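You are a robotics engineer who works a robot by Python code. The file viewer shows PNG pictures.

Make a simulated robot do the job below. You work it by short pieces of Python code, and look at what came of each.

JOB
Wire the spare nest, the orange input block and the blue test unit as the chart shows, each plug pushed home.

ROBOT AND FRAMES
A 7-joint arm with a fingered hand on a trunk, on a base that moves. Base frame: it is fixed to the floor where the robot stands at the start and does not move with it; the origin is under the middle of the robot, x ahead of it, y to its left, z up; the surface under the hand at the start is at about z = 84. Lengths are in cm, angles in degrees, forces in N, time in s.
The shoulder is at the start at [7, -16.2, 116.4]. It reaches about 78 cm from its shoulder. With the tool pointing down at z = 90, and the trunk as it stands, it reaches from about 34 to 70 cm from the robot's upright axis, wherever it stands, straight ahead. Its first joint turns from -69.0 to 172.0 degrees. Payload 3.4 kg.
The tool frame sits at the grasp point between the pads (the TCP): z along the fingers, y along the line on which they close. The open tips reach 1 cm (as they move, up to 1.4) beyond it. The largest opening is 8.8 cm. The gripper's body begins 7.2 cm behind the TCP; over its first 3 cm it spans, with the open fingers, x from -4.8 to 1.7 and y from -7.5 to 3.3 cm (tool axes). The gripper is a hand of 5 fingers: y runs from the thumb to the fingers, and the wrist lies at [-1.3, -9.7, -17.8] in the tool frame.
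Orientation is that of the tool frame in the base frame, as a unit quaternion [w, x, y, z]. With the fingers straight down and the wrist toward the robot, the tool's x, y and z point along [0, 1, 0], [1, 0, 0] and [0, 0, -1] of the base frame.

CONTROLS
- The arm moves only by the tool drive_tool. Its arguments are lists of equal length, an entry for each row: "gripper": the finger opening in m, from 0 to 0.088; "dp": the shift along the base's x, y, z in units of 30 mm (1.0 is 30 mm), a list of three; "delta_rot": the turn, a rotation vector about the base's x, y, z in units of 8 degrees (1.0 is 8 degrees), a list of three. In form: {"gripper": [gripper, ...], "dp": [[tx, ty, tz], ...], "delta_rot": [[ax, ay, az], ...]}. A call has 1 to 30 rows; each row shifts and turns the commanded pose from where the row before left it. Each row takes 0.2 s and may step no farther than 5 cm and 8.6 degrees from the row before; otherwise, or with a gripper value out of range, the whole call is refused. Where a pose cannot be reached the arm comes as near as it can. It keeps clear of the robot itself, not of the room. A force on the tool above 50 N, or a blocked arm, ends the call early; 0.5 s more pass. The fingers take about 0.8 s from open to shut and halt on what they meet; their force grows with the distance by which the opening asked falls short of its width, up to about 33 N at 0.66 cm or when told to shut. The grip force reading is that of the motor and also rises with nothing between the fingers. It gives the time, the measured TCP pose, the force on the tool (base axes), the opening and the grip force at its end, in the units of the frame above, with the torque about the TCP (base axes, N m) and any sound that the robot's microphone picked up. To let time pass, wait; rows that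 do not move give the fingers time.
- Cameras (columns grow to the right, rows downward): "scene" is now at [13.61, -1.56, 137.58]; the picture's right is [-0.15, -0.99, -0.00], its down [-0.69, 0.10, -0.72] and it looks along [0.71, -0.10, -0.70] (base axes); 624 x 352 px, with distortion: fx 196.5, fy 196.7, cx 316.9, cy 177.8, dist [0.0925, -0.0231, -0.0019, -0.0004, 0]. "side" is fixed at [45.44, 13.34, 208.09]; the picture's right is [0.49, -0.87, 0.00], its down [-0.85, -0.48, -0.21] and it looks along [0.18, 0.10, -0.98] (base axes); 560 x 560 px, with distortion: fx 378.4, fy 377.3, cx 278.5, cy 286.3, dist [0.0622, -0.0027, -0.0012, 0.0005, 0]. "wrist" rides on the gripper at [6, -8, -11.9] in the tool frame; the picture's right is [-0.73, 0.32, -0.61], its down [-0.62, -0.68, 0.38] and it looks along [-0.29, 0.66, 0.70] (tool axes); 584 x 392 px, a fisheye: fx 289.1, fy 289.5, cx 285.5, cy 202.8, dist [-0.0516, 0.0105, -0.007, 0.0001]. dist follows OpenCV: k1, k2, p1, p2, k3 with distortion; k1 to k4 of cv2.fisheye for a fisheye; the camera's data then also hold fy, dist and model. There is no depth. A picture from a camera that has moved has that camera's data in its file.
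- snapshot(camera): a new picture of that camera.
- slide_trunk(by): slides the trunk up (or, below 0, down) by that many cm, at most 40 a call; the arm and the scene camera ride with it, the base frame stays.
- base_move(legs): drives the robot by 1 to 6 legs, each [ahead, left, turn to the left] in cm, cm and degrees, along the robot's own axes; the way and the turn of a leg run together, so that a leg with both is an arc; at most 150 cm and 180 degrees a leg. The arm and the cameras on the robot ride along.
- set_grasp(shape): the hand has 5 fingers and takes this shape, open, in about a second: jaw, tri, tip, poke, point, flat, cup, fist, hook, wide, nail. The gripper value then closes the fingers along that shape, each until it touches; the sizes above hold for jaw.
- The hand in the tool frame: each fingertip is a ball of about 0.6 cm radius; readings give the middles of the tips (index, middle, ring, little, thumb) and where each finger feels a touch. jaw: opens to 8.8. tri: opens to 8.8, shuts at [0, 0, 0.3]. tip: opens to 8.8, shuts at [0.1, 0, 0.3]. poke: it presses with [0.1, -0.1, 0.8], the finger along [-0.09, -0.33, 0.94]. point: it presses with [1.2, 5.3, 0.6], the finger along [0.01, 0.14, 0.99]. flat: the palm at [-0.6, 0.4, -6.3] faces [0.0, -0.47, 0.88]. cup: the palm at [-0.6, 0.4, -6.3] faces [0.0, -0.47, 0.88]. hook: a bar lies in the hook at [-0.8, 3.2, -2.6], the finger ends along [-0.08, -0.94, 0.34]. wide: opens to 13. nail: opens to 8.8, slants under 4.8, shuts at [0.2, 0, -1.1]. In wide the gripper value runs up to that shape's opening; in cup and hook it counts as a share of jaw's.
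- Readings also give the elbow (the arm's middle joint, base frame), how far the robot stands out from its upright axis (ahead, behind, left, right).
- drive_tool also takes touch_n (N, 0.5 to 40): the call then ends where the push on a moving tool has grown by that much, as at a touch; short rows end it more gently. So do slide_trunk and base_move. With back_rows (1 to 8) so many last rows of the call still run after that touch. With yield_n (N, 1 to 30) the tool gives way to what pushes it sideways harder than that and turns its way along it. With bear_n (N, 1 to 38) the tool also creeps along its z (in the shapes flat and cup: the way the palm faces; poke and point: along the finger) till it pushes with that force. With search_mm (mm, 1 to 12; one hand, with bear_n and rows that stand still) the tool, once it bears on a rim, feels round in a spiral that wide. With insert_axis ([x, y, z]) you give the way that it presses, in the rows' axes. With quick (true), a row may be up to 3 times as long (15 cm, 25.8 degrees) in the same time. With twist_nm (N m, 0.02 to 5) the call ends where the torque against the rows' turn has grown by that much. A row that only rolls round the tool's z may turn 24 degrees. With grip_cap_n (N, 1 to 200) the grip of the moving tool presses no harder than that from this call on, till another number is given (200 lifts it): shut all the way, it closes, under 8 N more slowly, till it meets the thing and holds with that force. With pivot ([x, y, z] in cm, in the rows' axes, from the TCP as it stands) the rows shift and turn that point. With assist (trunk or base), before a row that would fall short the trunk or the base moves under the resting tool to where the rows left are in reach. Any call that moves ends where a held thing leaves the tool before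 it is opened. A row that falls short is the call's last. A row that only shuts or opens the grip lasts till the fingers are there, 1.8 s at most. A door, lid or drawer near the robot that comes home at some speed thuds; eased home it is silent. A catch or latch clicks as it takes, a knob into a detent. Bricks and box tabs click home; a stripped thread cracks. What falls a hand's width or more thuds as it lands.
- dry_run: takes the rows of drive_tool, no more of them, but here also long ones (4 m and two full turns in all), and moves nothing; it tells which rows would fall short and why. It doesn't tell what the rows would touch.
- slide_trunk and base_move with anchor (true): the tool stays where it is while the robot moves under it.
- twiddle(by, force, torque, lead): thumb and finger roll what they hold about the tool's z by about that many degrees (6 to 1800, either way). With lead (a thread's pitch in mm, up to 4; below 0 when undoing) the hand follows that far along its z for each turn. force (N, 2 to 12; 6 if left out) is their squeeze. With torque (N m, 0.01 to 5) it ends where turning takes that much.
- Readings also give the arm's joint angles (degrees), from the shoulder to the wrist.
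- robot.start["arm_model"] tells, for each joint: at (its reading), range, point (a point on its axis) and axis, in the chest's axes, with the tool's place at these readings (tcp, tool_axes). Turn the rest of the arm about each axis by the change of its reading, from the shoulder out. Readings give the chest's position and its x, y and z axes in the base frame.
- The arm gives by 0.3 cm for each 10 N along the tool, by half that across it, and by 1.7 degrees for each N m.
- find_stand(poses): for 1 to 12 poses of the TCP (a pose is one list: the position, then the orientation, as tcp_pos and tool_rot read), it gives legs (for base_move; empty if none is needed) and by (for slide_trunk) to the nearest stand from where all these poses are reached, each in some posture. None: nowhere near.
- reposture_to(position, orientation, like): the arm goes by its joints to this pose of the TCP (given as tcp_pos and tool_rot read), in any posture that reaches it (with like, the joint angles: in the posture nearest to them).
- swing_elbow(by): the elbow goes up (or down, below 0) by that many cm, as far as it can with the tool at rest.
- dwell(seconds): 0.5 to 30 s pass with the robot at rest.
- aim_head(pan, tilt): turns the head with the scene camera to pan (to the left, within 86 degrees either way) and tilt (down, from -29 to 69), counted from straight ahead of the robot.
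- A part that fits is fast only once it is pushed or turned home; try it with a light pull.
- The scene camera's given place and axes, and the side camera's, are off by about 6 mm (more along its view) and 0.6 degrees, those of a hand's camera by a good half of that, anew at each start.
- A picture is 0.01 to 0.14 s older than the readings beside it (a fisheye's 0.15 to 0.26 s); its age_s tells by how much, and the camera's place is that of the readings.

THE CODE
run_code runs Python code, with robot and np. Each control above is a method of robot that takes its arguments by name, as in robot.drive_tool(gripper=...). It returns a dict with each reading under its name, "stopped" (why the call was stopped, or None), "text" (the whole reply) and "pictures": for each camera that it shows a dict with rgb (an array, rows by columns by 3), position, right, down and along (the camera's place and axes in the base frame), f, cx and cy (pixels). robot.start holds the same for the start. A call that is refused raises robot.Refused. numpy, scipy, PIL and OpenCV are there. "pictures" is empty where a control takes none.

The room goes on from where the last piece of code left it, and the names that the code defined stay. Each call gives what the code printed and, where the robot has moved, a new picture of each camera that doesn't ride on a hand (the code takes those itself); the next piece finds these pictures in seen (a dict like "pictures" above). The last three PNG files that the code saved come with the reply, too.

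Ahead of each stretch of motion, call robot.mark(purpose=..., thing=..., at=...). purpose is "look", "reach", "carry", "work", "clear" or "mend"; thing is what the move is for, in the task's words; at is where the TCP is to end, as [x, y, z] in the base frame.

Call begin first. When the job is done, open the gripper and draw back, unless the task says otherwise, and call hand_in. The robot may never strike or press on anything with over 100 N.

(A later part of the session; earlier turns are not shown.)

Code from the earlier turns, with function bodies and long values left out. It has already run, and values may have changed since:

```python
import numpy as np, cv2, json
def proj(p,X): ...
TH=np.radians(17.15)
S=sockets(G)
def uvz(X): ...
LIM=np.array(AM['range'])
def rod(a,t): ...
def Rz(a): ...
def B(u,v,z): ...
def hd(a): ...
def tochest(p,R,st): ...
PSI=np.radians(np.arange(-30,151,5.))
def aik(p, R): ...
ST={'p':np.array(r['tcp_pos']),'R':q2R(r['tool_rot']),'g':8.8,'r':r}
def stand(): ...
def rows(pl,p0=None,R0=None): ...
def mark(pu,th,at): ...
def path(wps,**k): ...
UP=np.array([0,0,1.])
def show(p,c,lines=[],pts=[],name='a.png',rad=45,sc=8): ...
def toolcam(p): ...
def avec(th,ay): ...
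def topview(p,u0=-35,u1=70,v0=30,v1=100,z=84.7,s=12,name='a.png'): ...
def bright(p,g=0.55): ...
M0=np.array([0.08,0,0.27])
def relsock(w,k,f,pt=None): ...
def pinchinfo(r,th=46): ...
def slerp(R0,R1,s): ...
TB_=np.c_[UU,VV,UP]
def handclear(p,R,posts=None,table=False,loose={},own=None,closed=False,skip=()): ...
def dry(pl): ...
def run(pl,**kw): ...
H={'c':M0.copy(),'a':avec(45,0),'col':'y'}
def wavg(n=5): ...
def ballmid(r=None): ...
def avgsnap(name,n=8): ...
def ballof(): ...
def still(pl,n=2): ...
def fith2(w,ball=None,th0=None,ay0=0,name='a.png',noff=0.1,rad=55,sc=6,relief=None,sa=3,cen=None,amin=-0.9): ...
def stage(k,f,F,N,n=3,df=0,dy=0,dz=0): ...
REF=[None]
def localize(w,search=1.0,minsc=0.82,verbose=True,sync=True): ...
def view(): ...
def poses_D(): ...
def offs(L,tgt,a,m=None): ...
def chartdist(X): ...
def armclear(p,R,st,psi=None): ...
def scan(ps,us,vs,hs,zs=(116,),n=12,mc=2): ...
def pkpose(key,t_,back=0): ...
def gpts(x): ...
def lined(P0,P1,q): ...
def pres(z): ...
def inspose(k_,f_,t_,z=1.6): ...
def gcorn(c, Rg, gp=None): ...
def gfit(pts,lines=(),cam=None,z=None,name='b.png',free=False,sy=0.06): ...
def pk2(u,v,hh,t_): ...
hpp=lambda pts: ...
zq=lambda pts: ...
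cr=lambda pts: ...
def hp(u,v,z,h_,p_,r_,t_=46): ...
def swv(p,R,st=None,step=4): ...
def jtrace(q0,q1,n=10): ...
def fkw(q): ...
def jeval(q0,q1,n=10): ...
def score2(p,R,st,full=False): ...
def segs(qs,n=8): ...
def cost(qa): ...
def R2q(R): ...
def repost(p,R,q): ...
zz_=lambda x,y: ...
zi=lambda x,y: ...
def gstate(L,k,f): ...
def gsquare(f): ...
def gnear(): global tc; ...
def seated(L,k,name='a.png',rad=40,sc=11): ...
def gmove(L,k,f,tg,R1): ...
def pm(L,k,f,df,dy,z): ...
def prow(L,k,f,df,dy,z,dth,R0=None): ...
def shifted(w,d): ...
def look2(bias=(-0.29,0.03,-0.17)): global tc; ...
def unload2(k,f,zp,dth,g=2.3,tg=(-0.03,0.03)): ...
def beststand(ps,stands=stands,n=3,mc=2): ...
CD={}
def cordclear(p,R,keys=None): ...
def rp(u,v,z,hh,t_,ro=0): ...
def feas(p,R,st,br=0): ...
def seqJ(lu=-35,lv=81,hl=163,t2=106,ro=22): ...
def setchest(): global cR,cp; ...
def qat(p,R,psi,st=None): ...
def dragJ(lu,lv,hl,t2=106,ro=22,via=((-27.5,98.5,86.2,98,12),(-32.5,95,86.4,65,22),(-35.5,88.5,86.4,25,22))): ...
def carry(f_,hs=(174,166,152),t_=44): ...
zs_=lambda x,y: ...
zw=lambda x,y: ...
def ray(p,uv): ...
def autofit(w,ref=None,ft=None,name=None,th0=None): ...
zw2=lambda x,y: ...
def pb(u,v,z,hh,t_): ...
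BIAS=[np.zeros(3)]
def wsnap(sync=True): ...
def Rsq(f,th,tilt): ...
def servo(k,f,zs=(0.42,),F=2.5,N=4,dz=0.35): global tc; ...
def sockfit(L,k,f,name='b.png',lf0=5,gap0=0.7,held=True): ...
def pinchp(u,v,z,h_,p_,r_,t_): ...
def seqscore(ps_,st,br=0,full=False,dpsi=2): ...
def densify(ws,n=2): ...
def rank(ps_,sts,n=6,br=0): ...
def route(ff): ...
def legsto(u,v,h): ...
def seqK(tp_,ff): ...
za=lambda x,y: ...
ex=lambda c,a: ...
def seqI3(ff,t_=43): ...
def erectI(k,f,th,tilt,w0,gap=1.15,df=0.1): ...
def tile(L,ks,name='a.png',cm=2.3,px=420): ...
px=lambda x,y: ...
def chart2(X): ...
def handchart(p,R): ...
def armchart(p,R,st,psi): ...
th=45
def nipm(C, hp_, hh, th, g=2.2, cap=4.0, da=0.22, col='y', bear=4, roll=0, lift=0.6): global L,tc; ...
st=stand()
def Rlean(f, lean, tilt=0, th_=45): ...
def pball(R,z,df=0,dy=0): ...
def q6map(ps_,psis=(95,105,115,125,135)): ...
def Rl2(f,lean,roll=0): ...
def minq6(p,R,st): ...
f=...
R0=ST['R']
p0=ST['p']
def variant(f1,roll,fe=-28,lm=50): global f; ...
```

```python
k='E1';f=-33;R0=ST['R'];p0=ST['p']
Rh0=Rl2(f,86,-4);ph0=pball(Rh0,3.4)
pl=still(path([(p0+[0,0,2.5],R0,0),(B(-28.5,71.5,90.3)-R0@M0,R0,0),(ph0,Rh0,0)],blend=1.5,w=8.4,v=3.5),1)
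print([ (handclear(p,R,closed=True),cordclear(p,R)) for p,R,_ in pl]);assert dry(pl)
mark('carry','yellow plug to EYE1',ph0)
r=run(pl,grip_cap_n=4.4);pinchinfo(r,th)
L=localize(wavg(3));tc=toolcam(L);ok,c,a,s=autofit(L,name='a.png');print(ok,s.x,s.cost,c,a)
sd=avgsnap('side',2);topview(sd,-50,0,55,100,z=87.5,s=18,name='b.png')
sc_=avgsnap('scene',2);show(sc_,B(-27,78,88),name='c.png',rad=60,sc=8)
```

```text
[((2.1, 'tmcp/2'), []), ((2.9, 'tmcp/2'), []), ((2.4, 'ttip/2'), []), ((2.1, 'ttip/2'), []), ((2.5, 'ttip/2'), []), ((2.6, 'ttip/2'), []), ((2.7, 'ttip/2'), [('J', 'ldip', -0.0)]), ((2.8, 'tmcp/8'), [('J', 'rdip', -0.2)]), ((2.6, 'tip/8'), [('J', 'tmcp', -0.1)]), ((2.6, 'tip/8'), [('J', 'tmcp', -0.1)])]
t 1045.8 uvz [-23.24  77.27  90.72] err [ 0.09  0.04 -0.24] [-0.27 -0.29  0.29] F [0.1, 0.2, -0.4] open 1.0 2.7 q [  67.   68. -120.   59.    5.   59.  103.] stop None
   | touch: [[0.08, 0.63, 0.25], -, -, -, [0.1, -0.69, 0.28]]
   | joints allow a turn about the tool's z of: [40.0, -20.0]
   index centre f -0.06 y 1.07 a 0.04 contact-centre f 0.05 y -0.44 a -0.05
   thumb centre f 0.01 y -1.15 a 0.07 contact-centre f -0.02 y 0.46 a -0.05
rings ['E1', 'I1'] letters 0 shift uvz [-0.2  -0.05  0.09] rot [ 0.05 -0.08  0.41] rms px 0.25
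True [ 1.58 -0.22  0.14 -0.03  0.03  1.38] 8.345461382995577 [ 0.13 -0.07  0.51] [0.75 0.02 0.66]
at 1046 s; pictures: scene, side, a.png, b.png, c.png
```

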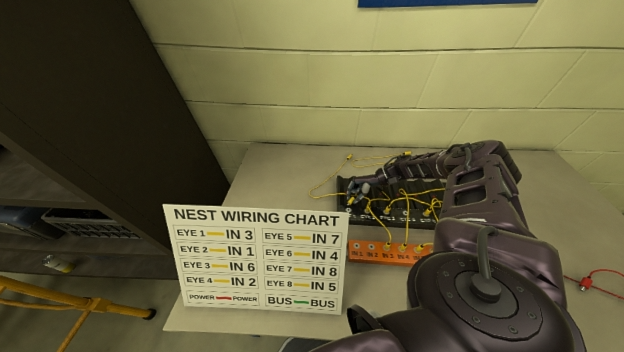

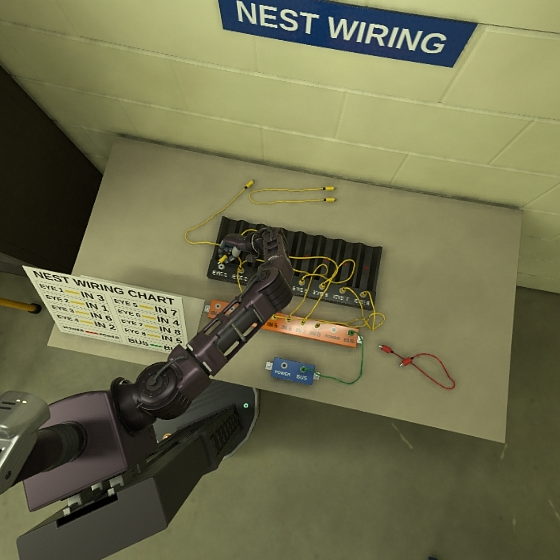

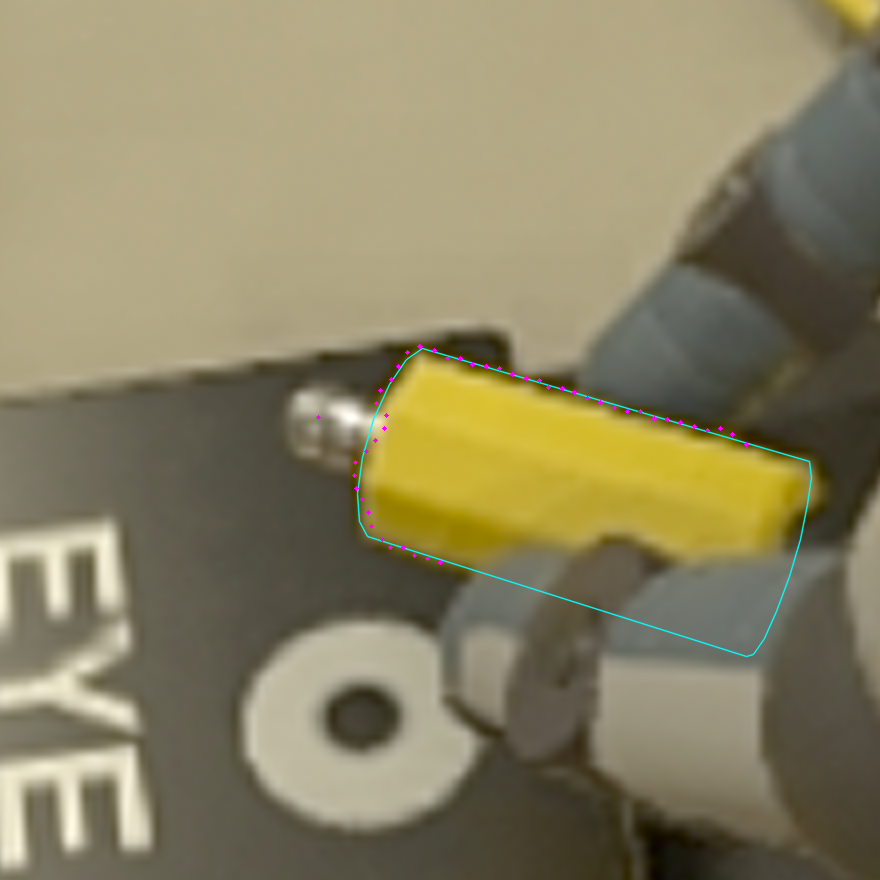

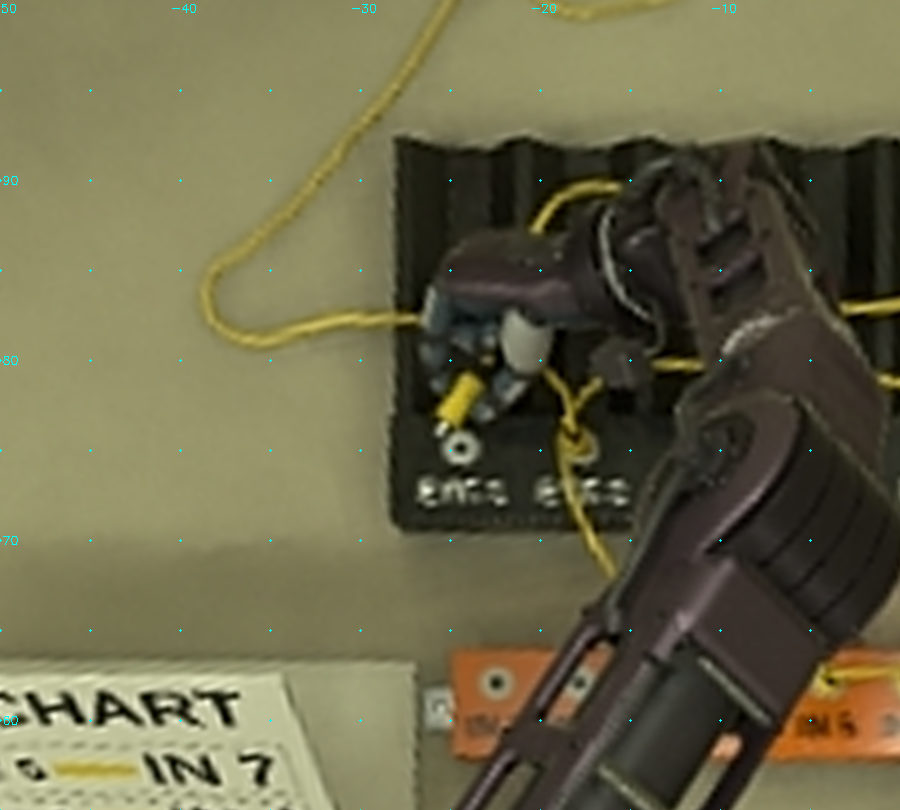

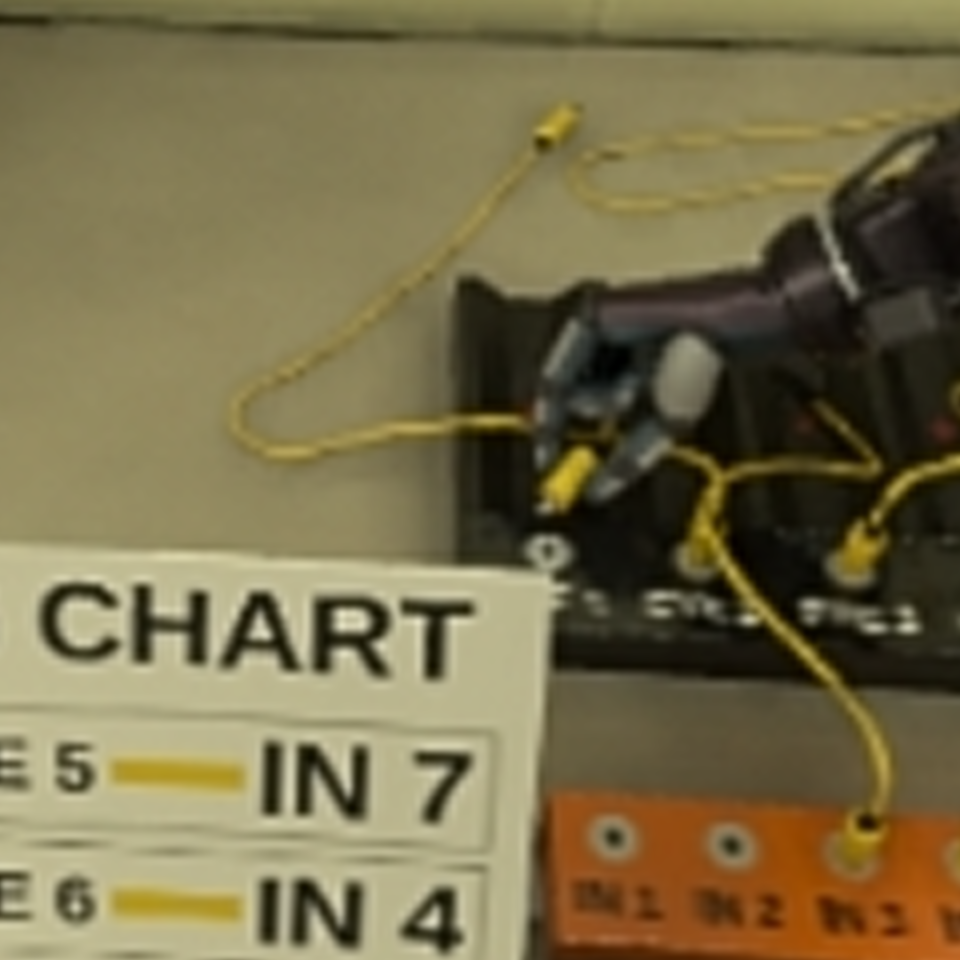

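```python
H['c'],H['a']=c,a;x=fith2(L,ball=None,ay0=1.5,name=None);Href=(H['c'].copy(),H['a'].copy());print(ballof())
ws=[]
for lean,z,ro in ((68,3.0,-9),(50,2.0,-9),(33,0.85,-4)):
    R=Rl2(f,lean,ro);ws.append((pball(R,z,df=0.15),R,0))
pl=still(path(ws,blend=1.2,w=8.4,v=3.5),1)
ext=[(pball(Rl2(-30,33*(1-s),0),0),Rl2(-30,33*(1-s),0),0) for s in np.linspace(0.2,1,5)]
assert dry(pl+ext);print(len(pl),min(handchart(p,R) for p,R,_ in pl))
REF[0]=None;BIAS[0]=B(-0.2,-0.05,0)*0;SV=[]
BIAS[0]=np.array(B(-0.25,0.0,0))+[0,0,-0.1]
mark('carry','yellow plug to EYE1',pl[-1][0])
r=run(pl,grip_cap_n=4.8)
L=servo(k,f,F=1.6,N=4.8,dz=0.42)
```

```text
in hand c [ 0.13 -0.07  0.48] theta 47.8 ay 1.6 W 1.33 cost 3.3 along 0.12
[ 1.62 -0.02  1.83]
10 (9.6, 'cam')
t 1050.0 uvz [-23.25  76.18  90.19] err [-0.03 -0.51  0.05] [ 0.83  0.31 -0.24] F [-0.2, -1.0, -0.4] open 1.01 3.2 q [ -20.   61.    1.  110. -129.   40.  170.] stop None
   | touch: [[0.11, 0.71, 0.34], -, -, -, [0.13, -0.71, 0.28]]
   | joints allow a turn about the tool's z of: [30.0, -220.0]
rings ['E1'] letters 0 shift uvz [-0.18  0.08  0.09] rot [ 0.01  0.   -0.  ] rms px 0.03
t 1050.0 pivot -1.5 lean f 35 y -2 ball [ 0.11 -0.08  0.85] cost 3.0
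t 1050.9 uvz [-23.3   76.29  89.82] err [ 0.25 -0.45  0.11] [-0.09 -0.66  0.1 ] F [0.1, 0.2, 0.8] open 1.01 2.7 q [ -20.   58.    1.  110. -130.   42.  168.] stop None
   | touch: [[0.03, 0.71, 0.26], -, -, -, [0.08, -0.68, 0.23]]
   | joints allow a turn about the tool's z of: [30.0, -230.0]
rings ['E1'] letters 5 shift uvz [-0.09 -0.   -0.07] rot [-0.   -0.03 -0.01] rms px 0.10
t 1050.9 pivot -0.3 lean f 35 y -2 ball [ 0.09 -0.03  0.38] cost 3.3
t 1051.9 uvz [-23.45  75.99  89.4 ] err [-0.08 -0.39  0.17] [ 0.06  0.12 -0.02] F [0.5, -0.2, 0.4] open 0.97 2.8 q [ -19.   58.    1.  109. -130.   42.  168.] stop None
   | mean force: [0.8, -0.12, 1.12]
   | touch: [[0.12, 0.68, 0.23], -, -, -, [0.05, -0.67, 0.23]]
   | joints allow a turn about the tool's z of: [30.0, -230.0]
   index centre f -0.08 y 1.01 a 0.11 contact-centre f 0.03 y -0.33 a -0.11
   thumb centre f 0.06 y -1.02 a -0.22 contact-centre f -0.07 y 0.35 a 0.17
rings ['E1'] letters 5 shift uvz [-0.03  0.09 -0.03] rot [-0.02 -0.04  0.03] rms px 0.09
F [0.8  0.1  1.12] pinch [ 1.12 -0.02  1.81]
at 1052 s; pictures: scene, side, a.png
```

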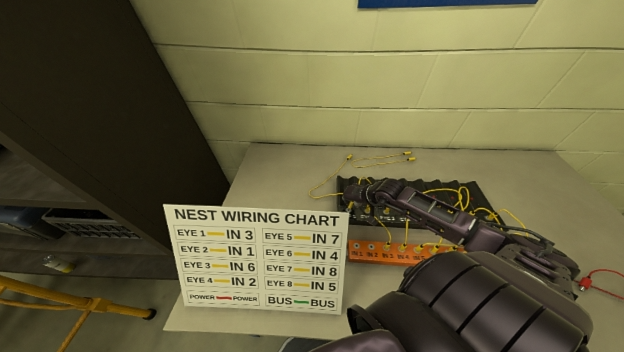

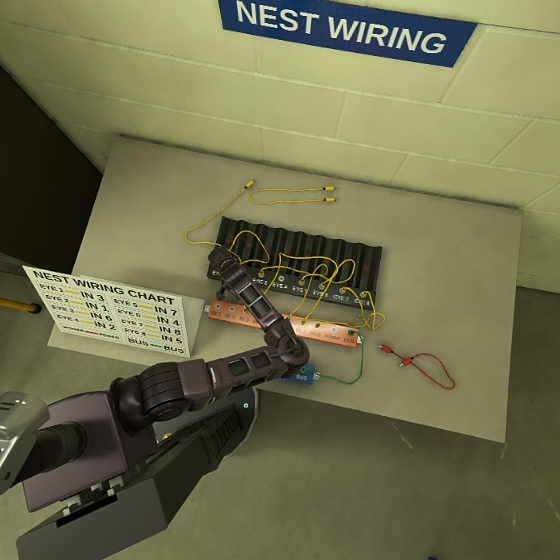

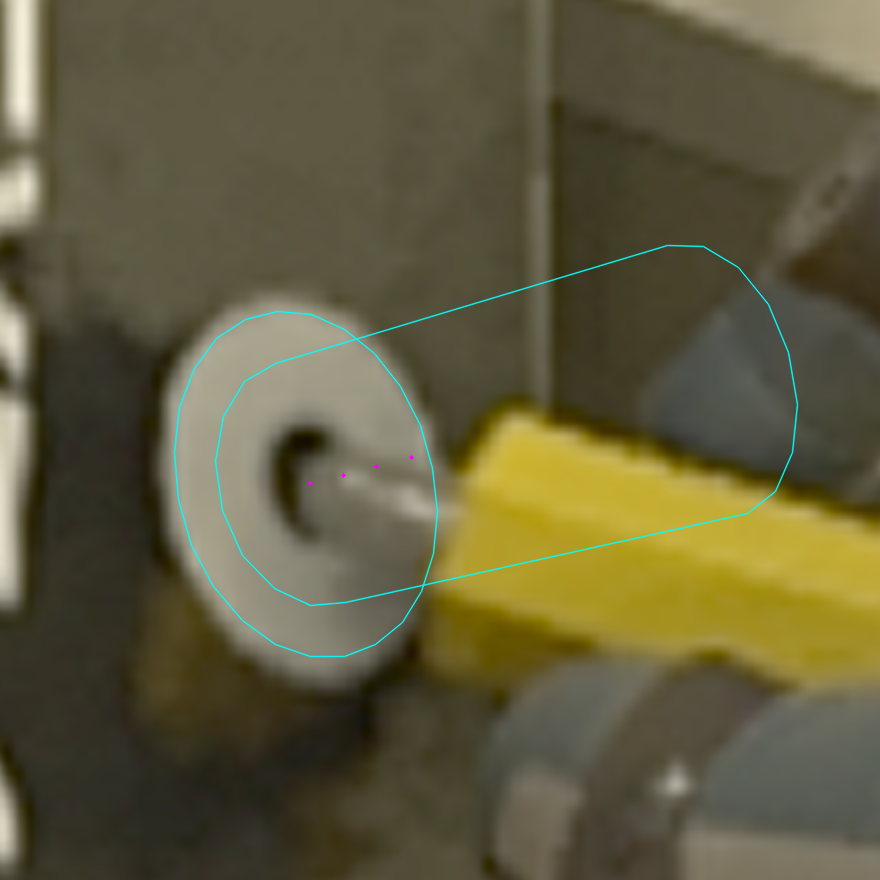

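```python
ok,c,a,s=autofit(L,name='a.png');H['c'],H['a']=c,a;print(ok,s.x,s.cost,'ball',relsock(L,k,f,ballof()))
st=stand();print(st)
for ff in (-40,-33,-26,-18,-10):
  for lean in (20,10,0):
    R=Rl2(ff,lean,0);p=pball(R,-0.1);o=aik(*tochest(p,R,st));q=o[1];m=np.minimum(q-LIM[:,0],LIM[:,1]-q).min(1);m[np.degrees(PSI)>80]=-99;i=m.argmax()
    print(ff,lean,'best margin %.0f'%m[i],int(np.degrees(PSI[i])),q[i].round(),'elbow z %.0f'%(o[2][i,2]+st[3]))
for fe in (-33,-28,-20):
    ext=[(pball(Rl2(f+(fe-f)*s,33*(1-s),-4*(1-s)),0),Rl2(f+(fe-f)*s,33*(1-s),-4*(1-s)),0) for s in np.linspace(0.125,1,8)]
    print(fe,robot.dry_run(**rows(ext))['text'].split('\n')[0][:300])
```

```text
True [ 3.    0.02 -0.05 -0.    0.01  1.29] 18.275907492398854 ball [-0.14 -0.01  0.02]
(np.float64(-30.545887697553216), np.float64(23.27196048399161), np.float64(33.65), 128.38)
-40 20 best margin 3 25 [ -13.   25.   14.  117. -161.   64.  156.] elbow z 101
-40 10 best margin -8 -29 [   3.  -16.   43.  119. -172.   66.  102.] elbow z 98
-40 0 best margin -0 70 [  -7.   56.  -31.  119.  164.   67. -152.] elbow z 110
-33 20 best margin 11 29 [ -15.   30.   14.  116. -153.   61.  151.] elbow z 102
-33 10 best margin 0 -10 [  -6.   -2.   32.  119. -164.   66.  113.] elbow z 97
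-33 0 best margin 0 80 [  -5.   63.  -37.  120.  164.   60. -147.] elbow z 113
-26 20 best margin 19 29 [ -15.   30.   16.  114. -145.   60.  140.] elbow z 102
-26 10 best margin 9 5 [ -12.    9.   26.  118. -155.   63.  117.] elbow z 98
-26 0 best margin 7 -25 [  -3.  -14.   42.  119. -157.   61.   84.] elbow z 98
-18 20 best margin 28 45 [ -18.   42.   10.  112. -136.   51.  140.] elbow z 106
-18 10 best margin 19 14 [ -15.   17.   24.  116. -145.   60.  115.] elbow z 99
-18 0 best margin 16 -14 [  -7.   -7.   39.  118. -148.   62.   83.] elbow z 97
-10 20 best margin 35 55 [ -19.   50.    6.  109. -125.   44.  133.] elbow z 109
-10 10 best margin 29 35 [ -20.   32.   16.  114. -135.   50.  119.] elbow z 103
-10 0 best margin 25 10 [ -17.   11.   28.  116. -139.   54.   93.] elbow z 99
-33 would fall short: row 7, 8 (row 7: joint 5 at its end (1 is at the shoulder); short by 0.1 cm and 3.0 degrees; another posture of the arm reaches the last pose; with assist the robot looks for a place from which the rows are in reach)
-28 every row is in reach
-20 every row is in reach
at 1052 s; pictures: scene, side, a.png
```

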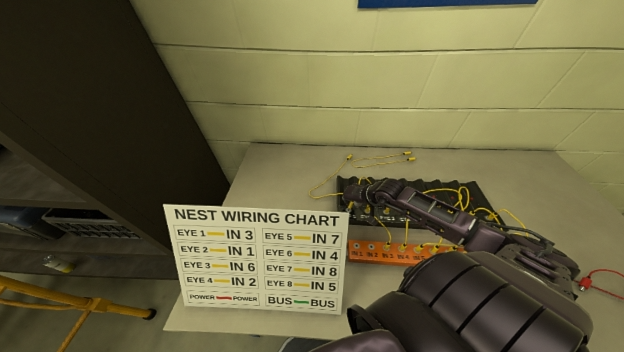

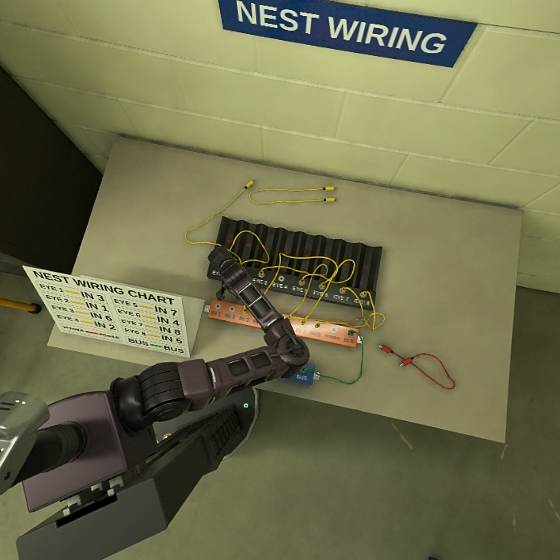

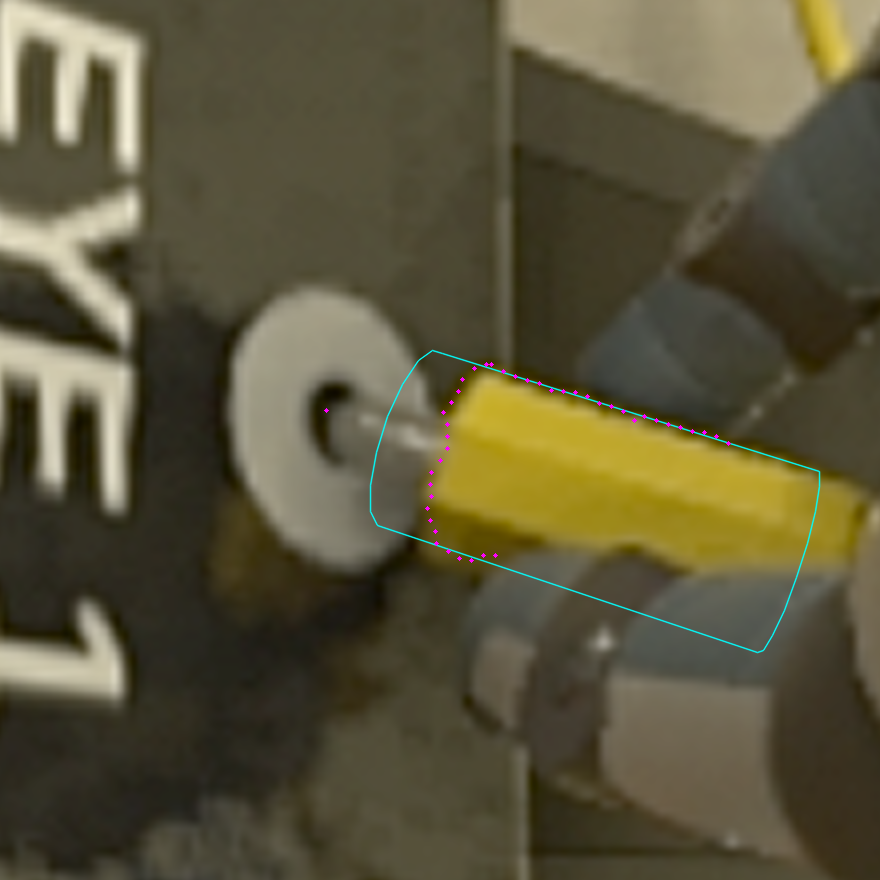

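```python
L=localize(wavg(6));tc=toolcam(L)
H['c']=H['c']-H['a']*0.42
x=fith2(L,ball=None,ay0=1.0,name='a.png',sc=8);print('ball',relsock(L,k,f,ballof()),'pinch',relsock(L,k,f,ballmid()))
bc=L['t']+L['Rt']@ballof();u1=np.cross(UP,L['position']-bc);u1/=np.linalg.norm(u1);u2=np.cross(u1,(L['position']-bc)/np.linalg.norm(L['position']-bc))
show(bright(L,0.6),S[k]+[0,0,0.5],[proj(L,[bc+0.25*(u1*np.cos(q)+u2*np.sin(q)) for q in np.linspace(0,2*np.pi,17)]),proj(L,[S[k]+0.27*hd(a) for a in range(0,361,15)])],[proj(L,S[k]+np.outer([0,0.25],UP))],'b.png',rad=22,sc=20)
show(bright(L,0.6),S[k]+[0,0,0.5],[],[],'c.png',rad=22,sc=20)
```

```text
rings ['E1'] letters 5 shift uvz [-0.03  0.09 -0.03] rot [-0.02 -0.04  0.03] rms px 0.09
in hand c [-0.22 -0.04  0.21] theta 51.3 ay 1.5 W 1.25 cost 10.2 along -0.22
ball [0.11 0.01 0.32] pinch [ 1.12 -0.02  1.81]
at 1052 s; pictures: a.png, b.png, c.png
```

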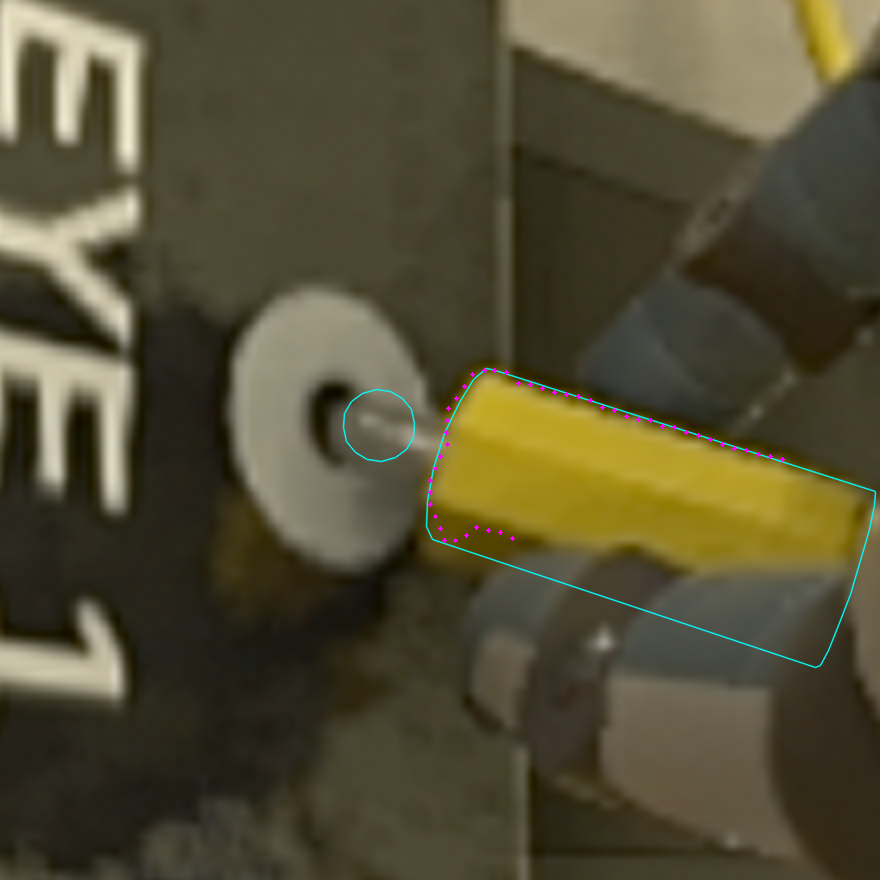

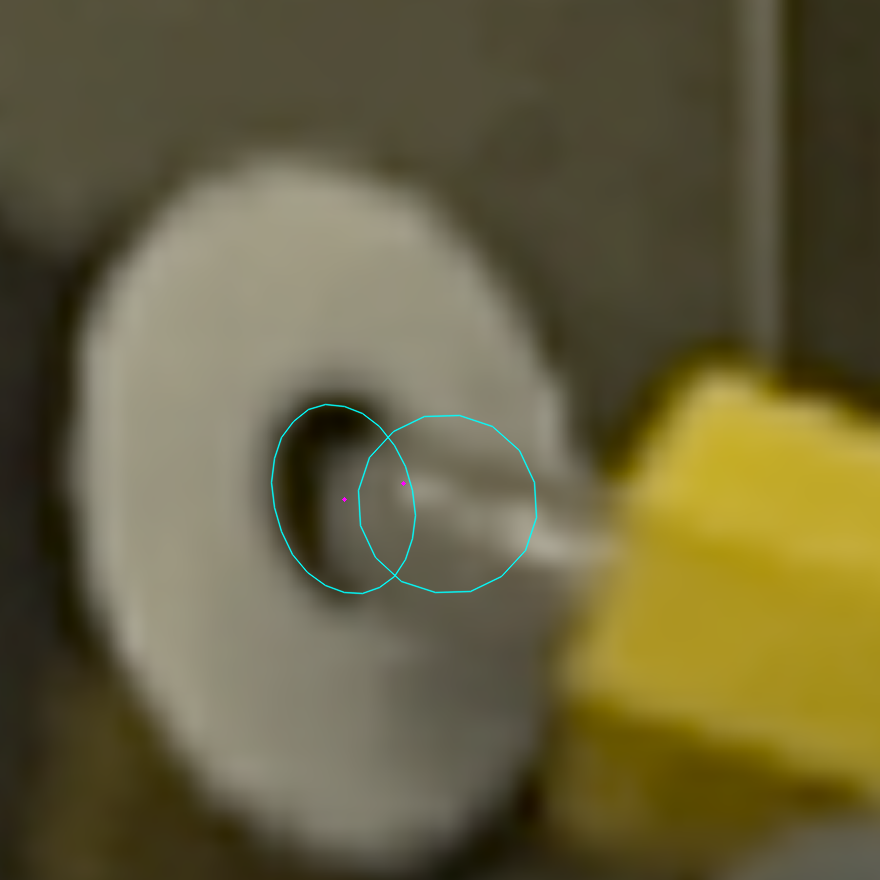

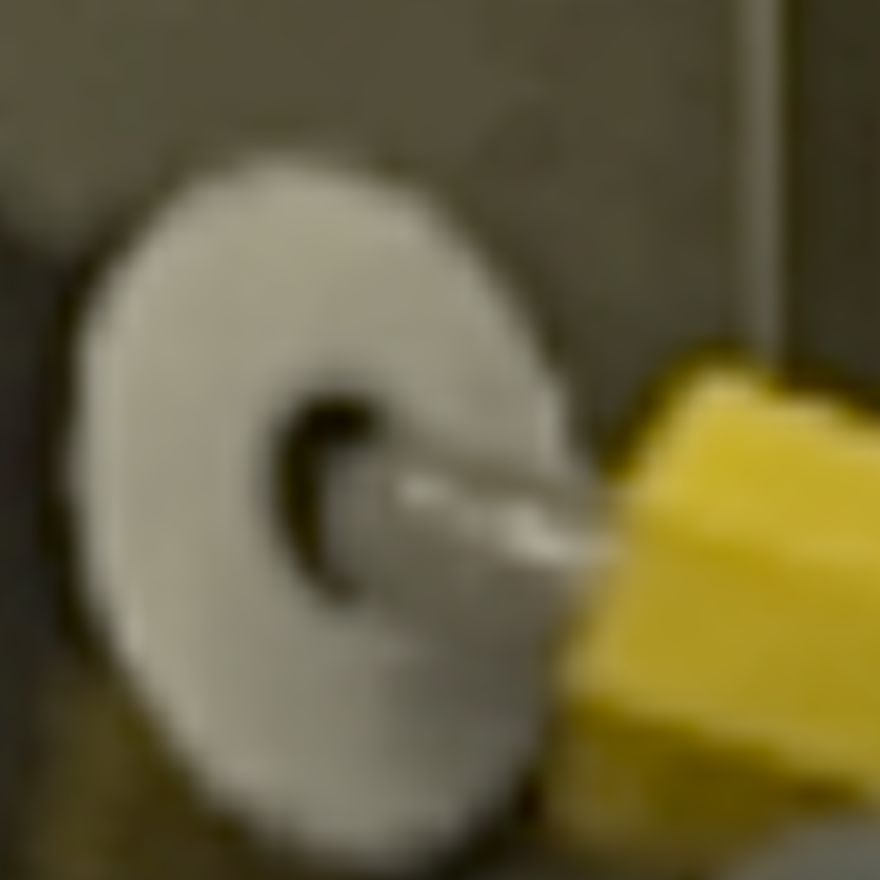

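```python
def elb(p,R,st,psi):
    o=aik(*tochest(p,R,st));i=np.abs(np.degrees(PSI)-psi).argmin();Rb=Rz(st[2]+np.degrees(TH));o0=B(st[0],st[1],st[3]);return [((o0+Rb@x)@TB_).round(0).tolist() for x in (o[2][i],o[3])]
for ff in (-20,-10,0,10):
    R=Rl2(ff,0,0);p=pball(R,-0.2);o=aik(*tochest(p,R,st));q=o[1];m=np.minimum(q-LIM[:,0],LIM[:,1]-q).min(1)
    print(ff,handchart(p,R),cordclear(p,R),handclear(p,R,closed=True))
    for psi in (0,15,30,45,60):
        i=np.abs(np.degrees(PSI)-psi).argmin();print('   ',psi,'m %.0f'%m[i],q[i].round(),armchart(p,R,st,psi)[:2],elb(p,R,st,psi))
print(uvz(ST['r']['elbow']))
```

```text
-20 (5.4, 'wrist') [] (0.9, 'itip/2')
    0 m 12 [ -14.    3.   29.  117. -152.   53.   99.] (12.8, 4.2) [[-16.0, 35.0, 98.0], [-19.0, 61.0, 102.0]]
    15 m 8 [ -19.   14.   20.  117. -156.   47.  115.] (16.4, 4.8) [[-10.0, 36.0, 99.0], [-19.0, 61.0, 102.0]]
    30 m 1 [ -23.   25.   12.  117. -163.   42.  133.] (18.7, 4.9) [[-5.0, 39.0, 102.0], [-19.0, 61.0, 102.0]]
    45 m -8 [ -24.   37.    4.  117. -172.   39.  154.] (19.5, 4.9) [[-1.0, 42.0, 105.0], [-19.0, 61.0, 102.0]]
    60 m -13 [-24.  48.  -6. 117. 177.  39. 175.] (19.6, 4.9) [[1.0, 46.0, 108.0], [-19.0, 61.0, 102.0]]
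-10 (8.0, 'wrist') [] (0.9, 'itip/2')
    0 m 22 [ -13.    4.   33.  115. -138.   59.   84.] (12.4, 6.3) [[-15.0, 36.0, 98.0], [-17.0, 62.0, 102.0]]
    15 m 25 [ -19.   14.   25.  115. -139.   50.   97.] (16.5, 7.3) [[-10.0, 37.0, 100.0], [-17.0, 62.0, 102.0]]
    30 m 22 [ -23.   25.   17.  115. -142.   41.  111.] (18.9, 7.4) [[-5.0, 39.0, 102.0], [-17.0, 62.0, 102.0]]
    45 m 13 [ -26.   37.    9.  115. -151.   34.  130.] (19.8, 7.4) [[-1.0, 41.0, 105.0], [-17.0, 62.0, 102.0]]
    60 m -1 [ -27.   48.    0.  115. -165.   29.  154.] (20.0, 7.4) [[2.0, 45.0, 109.0], [-17.0, 62.0, 102.0]]
0 (10.5, 'wrist') [] (0.9, 'itip/2')
    0 m 14 [ -11.    6.   37.  112. -128.   67.   72.] (11.9, 8.0) [[-15.0, 38.0, 98.0], [-15.0, 63.0, 102.0]]
    15 m 25 [ -18.   16.   29.  112. -125.   56.   81.] (16.3, 9.5) [[-9.0, 38.0, 100.0], [-15.0, 63.0, 102.0]]
    30 m 32 [ -23.   26.   21.  112. -124.   45.   91.] (18.9, 10.0) [[-5.0, 39.0, 102.0], [-15.0, 63.0, 102.0]]
    45 m 32 [ -26.   37.   13.  112. -127.   34.  103.] (19.9, 10.0) [[-1.0, 42.0, 105.0], [-15.0, 63.0, 102.0]]
    60 m 29 [ -29.   48.    5.  112. -135.   24.  121.] (20.2, 10.0) [[2.0, 45.0, 109.0], [-15.0, 63.0, 102.0]]
10 (12.8, 'imcp') [('K', 'cam', -1.7)] (0.9, 'itip/2')
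    0 m 6 [  -9.    9.   40.  107. -120.   75.   63.] (11.2, 9.3) [[-14.0, 39.0, 98.0], [-13.0, 65.0, 102.0]]
    15 m 18 [ -15.   18.   31.  107. -115.   63.   69.] (15.8, 11.3) [[-9.0, 39.0, 100.0], [-13.0, 65.0, 102.0]]
    30 m 30 [ -21.   28.   23.  107. -110.   51.   75.] (18.5, 12.2) [[-4.0, 40.0, 102.0], [-13.0, 65.0, 102.0]]
    45 m 37 [ -25.   38.   15.  107. -107.   39.   81.] (19.7, 12.5) [[-0.0, 42.0, 106.0], [-13.0, 65.0, 102.0]]
    60 m 37 [ -28.   49.    7.  107. -104.   27.   87.] (20.2, 12.5) [[2.0, 45.0, 110.0], [-13.0, 65.0, 102.0]]
[  1.93  49.9  111.64]
at 1052 s; pictures: none, as the robot has not moved
```

```python
CD['K']=np.array([[-13.3,62.2,91.3],[-13.1,64,93.5],[-14.5,67.5,93.3],[-17,71.5,92],[-18.3,76,90.5]])
def aboutpin(L,k,f0,f1,lean0,roll0,zb0=0.25,zb1=0.2,n=9,tilt=0):
    b=ballmid();d=relsock(L,k,f0,b);P0=hd(f0)*d[0]+hd(f0+90)*d[1]+UP*d[2];b0=hd(f0)*0.05+UP*zb0;v=P0-b0;Lp=np.linalg.norm(v);u0=v/Lp
    R0=ST['R'];p0=ST['p'].copy();R1=Rsq(f1,45,tilt);pl=[]
    for t in np.arange(1,n+1)/n:
        s=t*t*(3-2*t)*0.4+0.6*t;u=u0*(1-s)+UP*s;u/=np.linalg.norm(u);P=b0*(1-s)+UP*zb1*s+u*Lp;R=slerp(R0,R1,s)
        pl.append((p0+(P-P0)-(R-R0)@b,R,0))
    return still(pl,1)
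pl=aboutpin(L,k,f,-7,33,-4)
print([cordclear(p,R) for p,R,_ in pl[-3:]],handchart(*pl[-1][:2]));assert dry(pl)
mark('work','yellow plug into EYE1',pl[-1][0])
r=run(pl,bear_n=1.2,insert_axis=[0,0,-1],grip_cap_n=5.2);pinchinfo(r,th);f=-7
L=view();c,a,x=sockfit(L,k,f)
```

```text
[[], [], []] (8.6, 'wrist')
t 1054.2 uvz [-24.15  74.93  89.54] err [-0.06 -0.37  0.09] [0.   0.01 0.04] F [1.1, 0.7, 1.6] open 0.68 2.8 q [ -29.   50.    2.  116. -159.   28.  149.] stop None
   | touch: [[0.08, 0.67, 0.35], -, -, -, [0.08, -0.63, 0.27]]
   | joints allow a turn about the tool's z of: [60.0, -160.0]
   index centre f -0.08 y 1.01 a 0.11 contact-centre f 0.14 y -0.34 a -0.06
   thumb centre f -0.00 y -1.06 a 0.04 contact-centre f 0.00 y 0.43 a -0.04
rings ['I1'] letters 5 shift uvz [-0.05  0.03 -0.05] rot [ 0.06  0.22 -0.47] rms px 0.15
F [1.21 0.5  1.6 ] pinch [-0.07 -0.09  1.99]
lean f 6.4 y -2.9 gap 0.83 | plug axis off pinch f 0.29 y -0.00, centre ahead -0.22 cost 2.8
at 1054 s; pictures: scene, side, a.png, b.png
```

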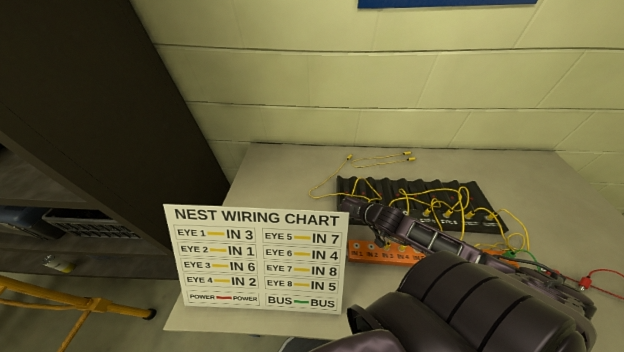

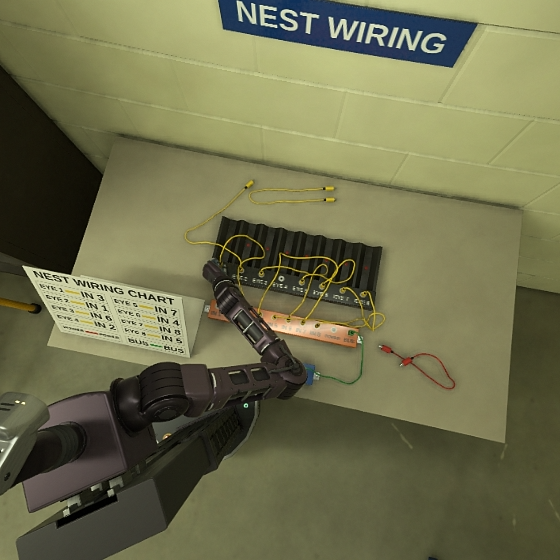

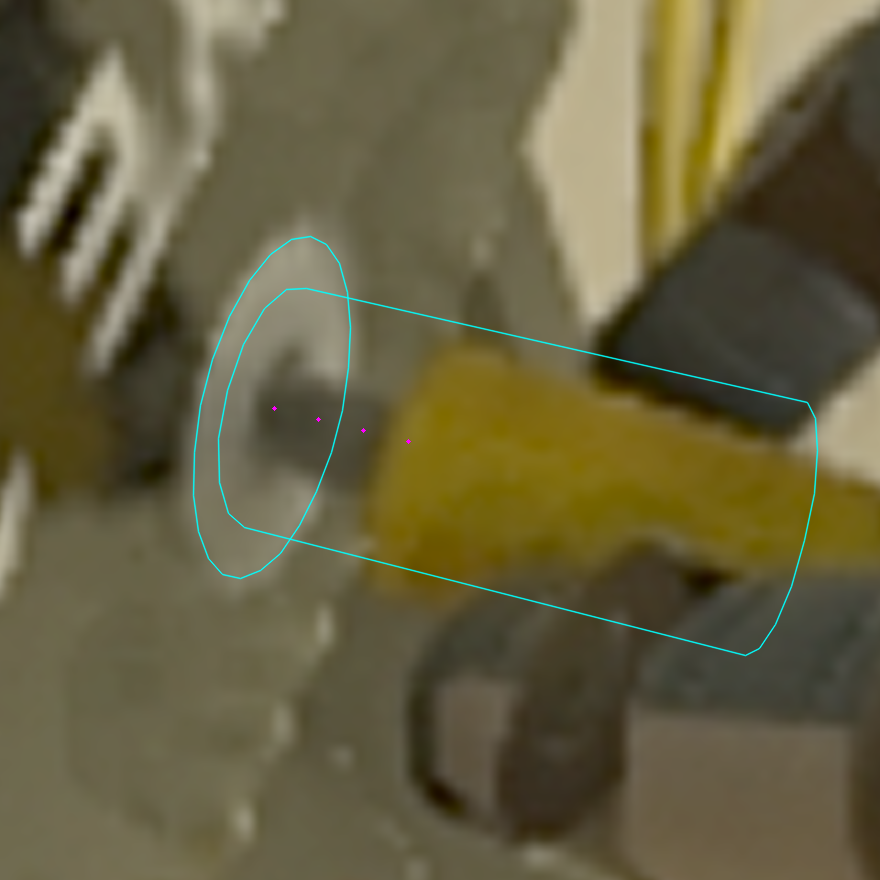

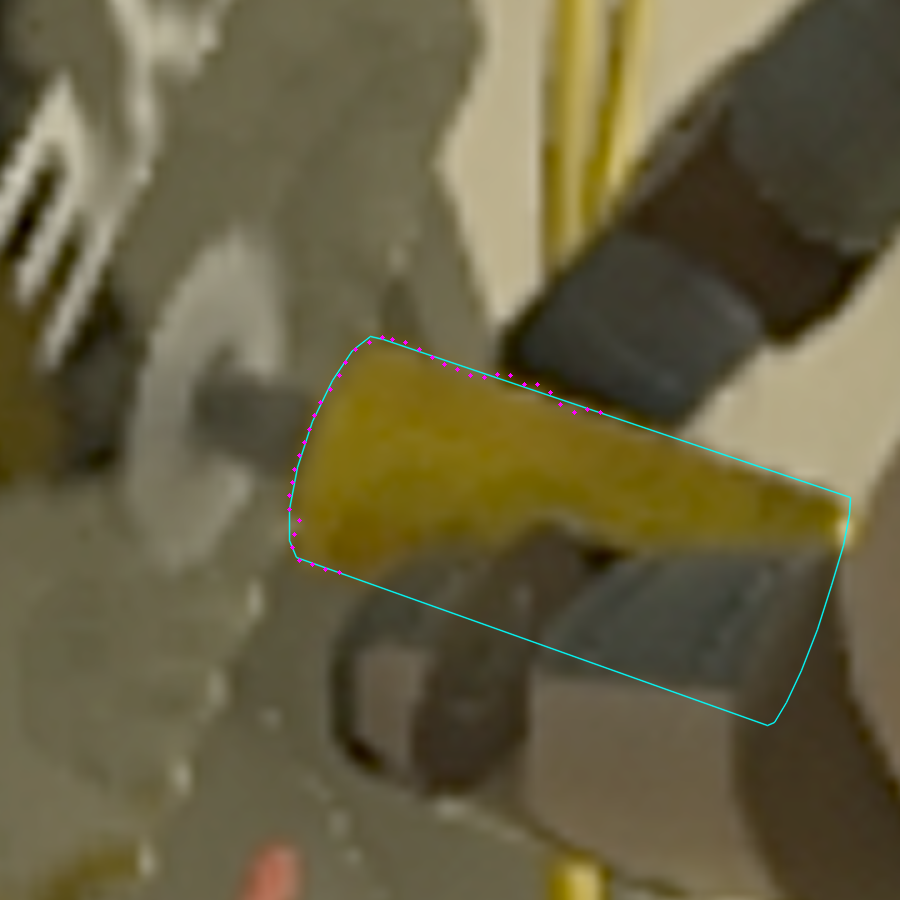

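```python
r=stage(k,f,4,6.2,n=2,df=0.1,dy=0.05,dz=0.08);L=view();c,a,x=sockfit(L,k,f)
```

```text
t 1055.2 uvz [-24.    75.05  89.5 ] err [ 0.04 -0.47  0.11] [-0.06 -0.1   0.38] F [0.2, 0.4, 1.4] open 0.81 3.6 q [ -29.   50.    2.  116. -159.   27.  149.] stop None
   | touch: [[0.17, 0.67, 0.32], -, -, -, [0.06, -0.69, 0.27]]
   | joints allow a turn about the tool's z of: [70.0, -160.0]
   index centre f -0.08 y 1.01 a 0.11 contact-centre f 0.06 y -0.34 a -0.01
   thumb centre f -0.12 y -0.98 a -0.01 contact-centre f 0.13 y 0.29 a -0.01
rings ['I1'] letters 5 shift uvz [-0.13  0.02 -0.01] rot [-0.05  0.04 -0.04] rms px 0.05
F [0.27 0.36 1.4 ] pinch [-0.03 -0.04  1.89]
lean f 8.2 y -2.1 gap 0.84 | plug axis off pinch f 0.30 y -0.01, centre ahead -0.32 cost 3.2
at 1055 s; pictures: scene, side, a.png, b.png
```

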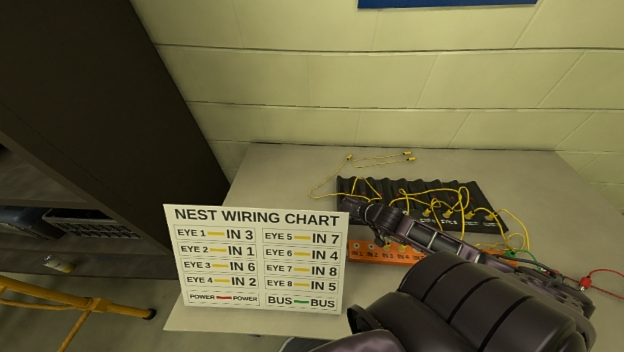

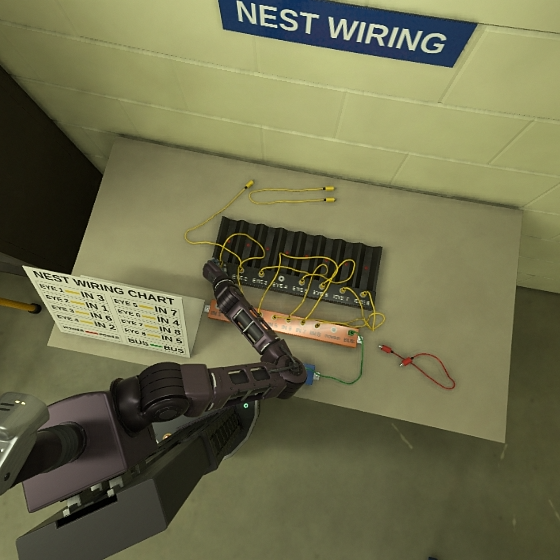

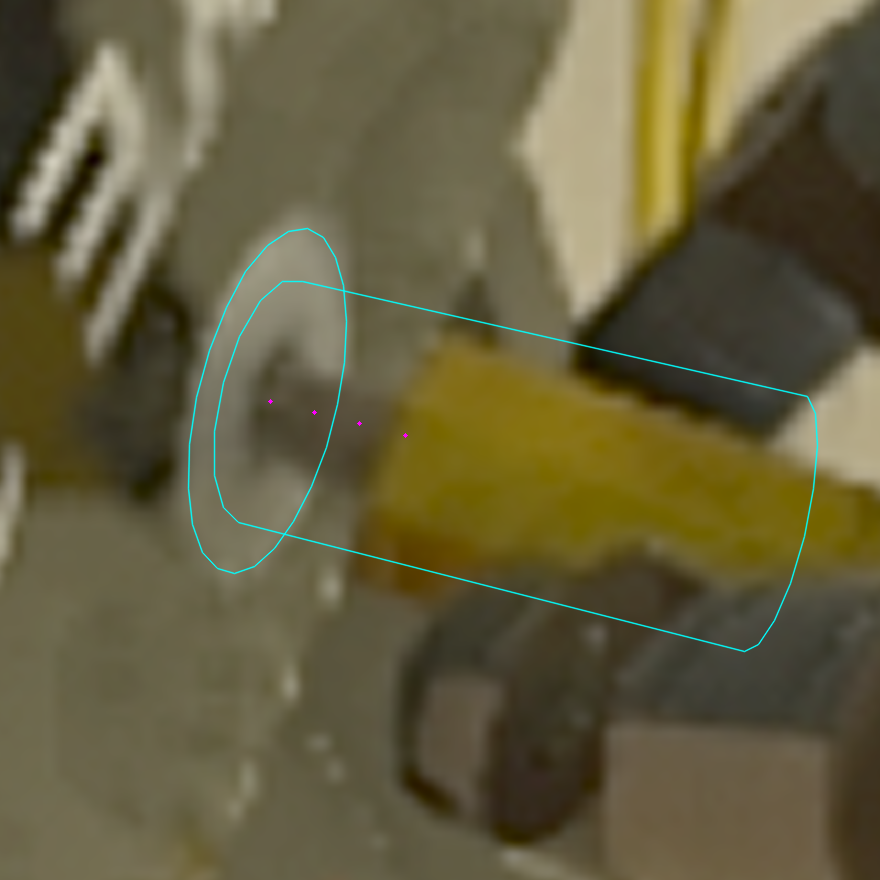

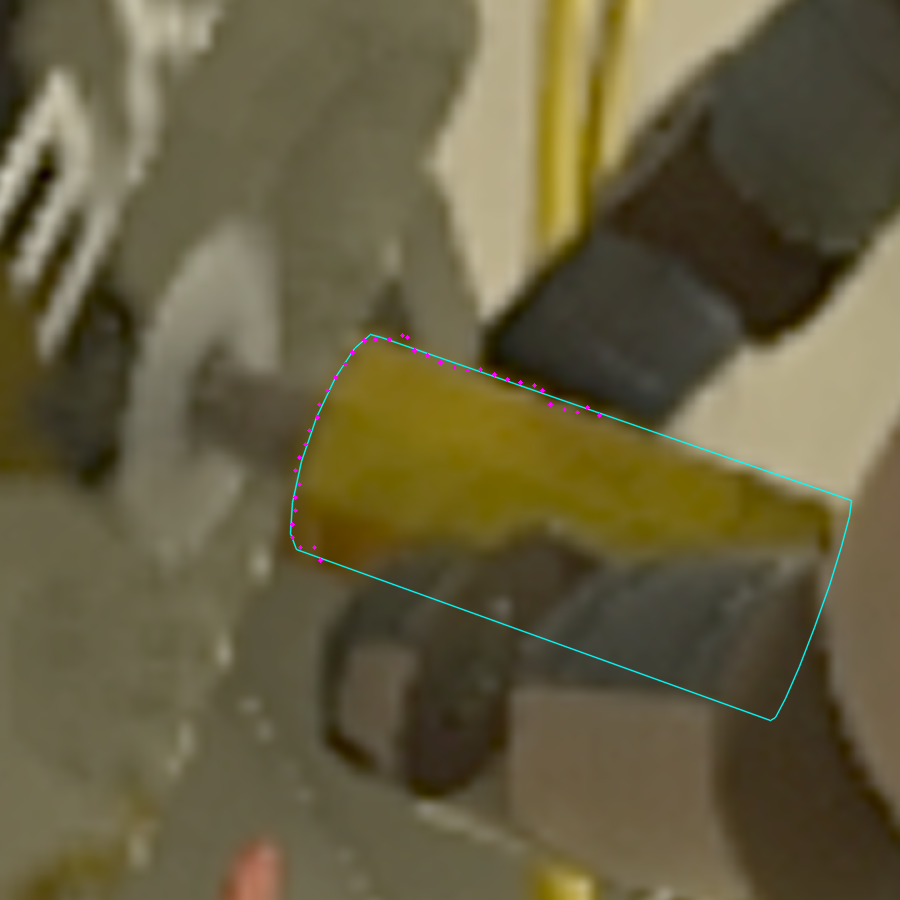

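```python
r=stage(k,f,7,7.5,n=2,df=0.03,dy=0.03,dz=0.28);L=view();c,a,x=sockfit(L,k,f)
```

```text
t 1056.1 uvz [-24.2   75.06  89.21] err [-0.04 -0.27  0.14] [ 0.11 -0.05  0.04] F [0.1, -0.2, 2.4] open 0.81 7.9 q [ -28.   50.    1.  115. -159.   27.  149.] stop None
   | touch: [[-0.06, 0.73, 0.43], -, -, -, [0.0, -0.7, 0.42]]
   | joints allow a turn about the tool's z of: [70.0, -160.0]
   index centre f -0.03 y 0.86 a 0.08 contact-centre f 0.24 y -0.13 a -0.07
   thumb centre f -0.12 y -0.98 a -0.01 contact-centre f 0.28 y 0.28 a 0.06
rings ['I1'] letters 5 shift uvz [-0.05  0.04 -0.12] rot [-0.04  0.03 -0.03] rms px 0.06
F [ 0.06 -0.21  2.4 ] pinch [-0.03 -0.02  1.54]
lean f 12.9 y -0.6 gap 0.84 | plug axis off pinch f 0.36 y -0.01, centre ahead -0.70 cost 4.3
at 1056 s; pictures: scene, side, a.png, b.png
```

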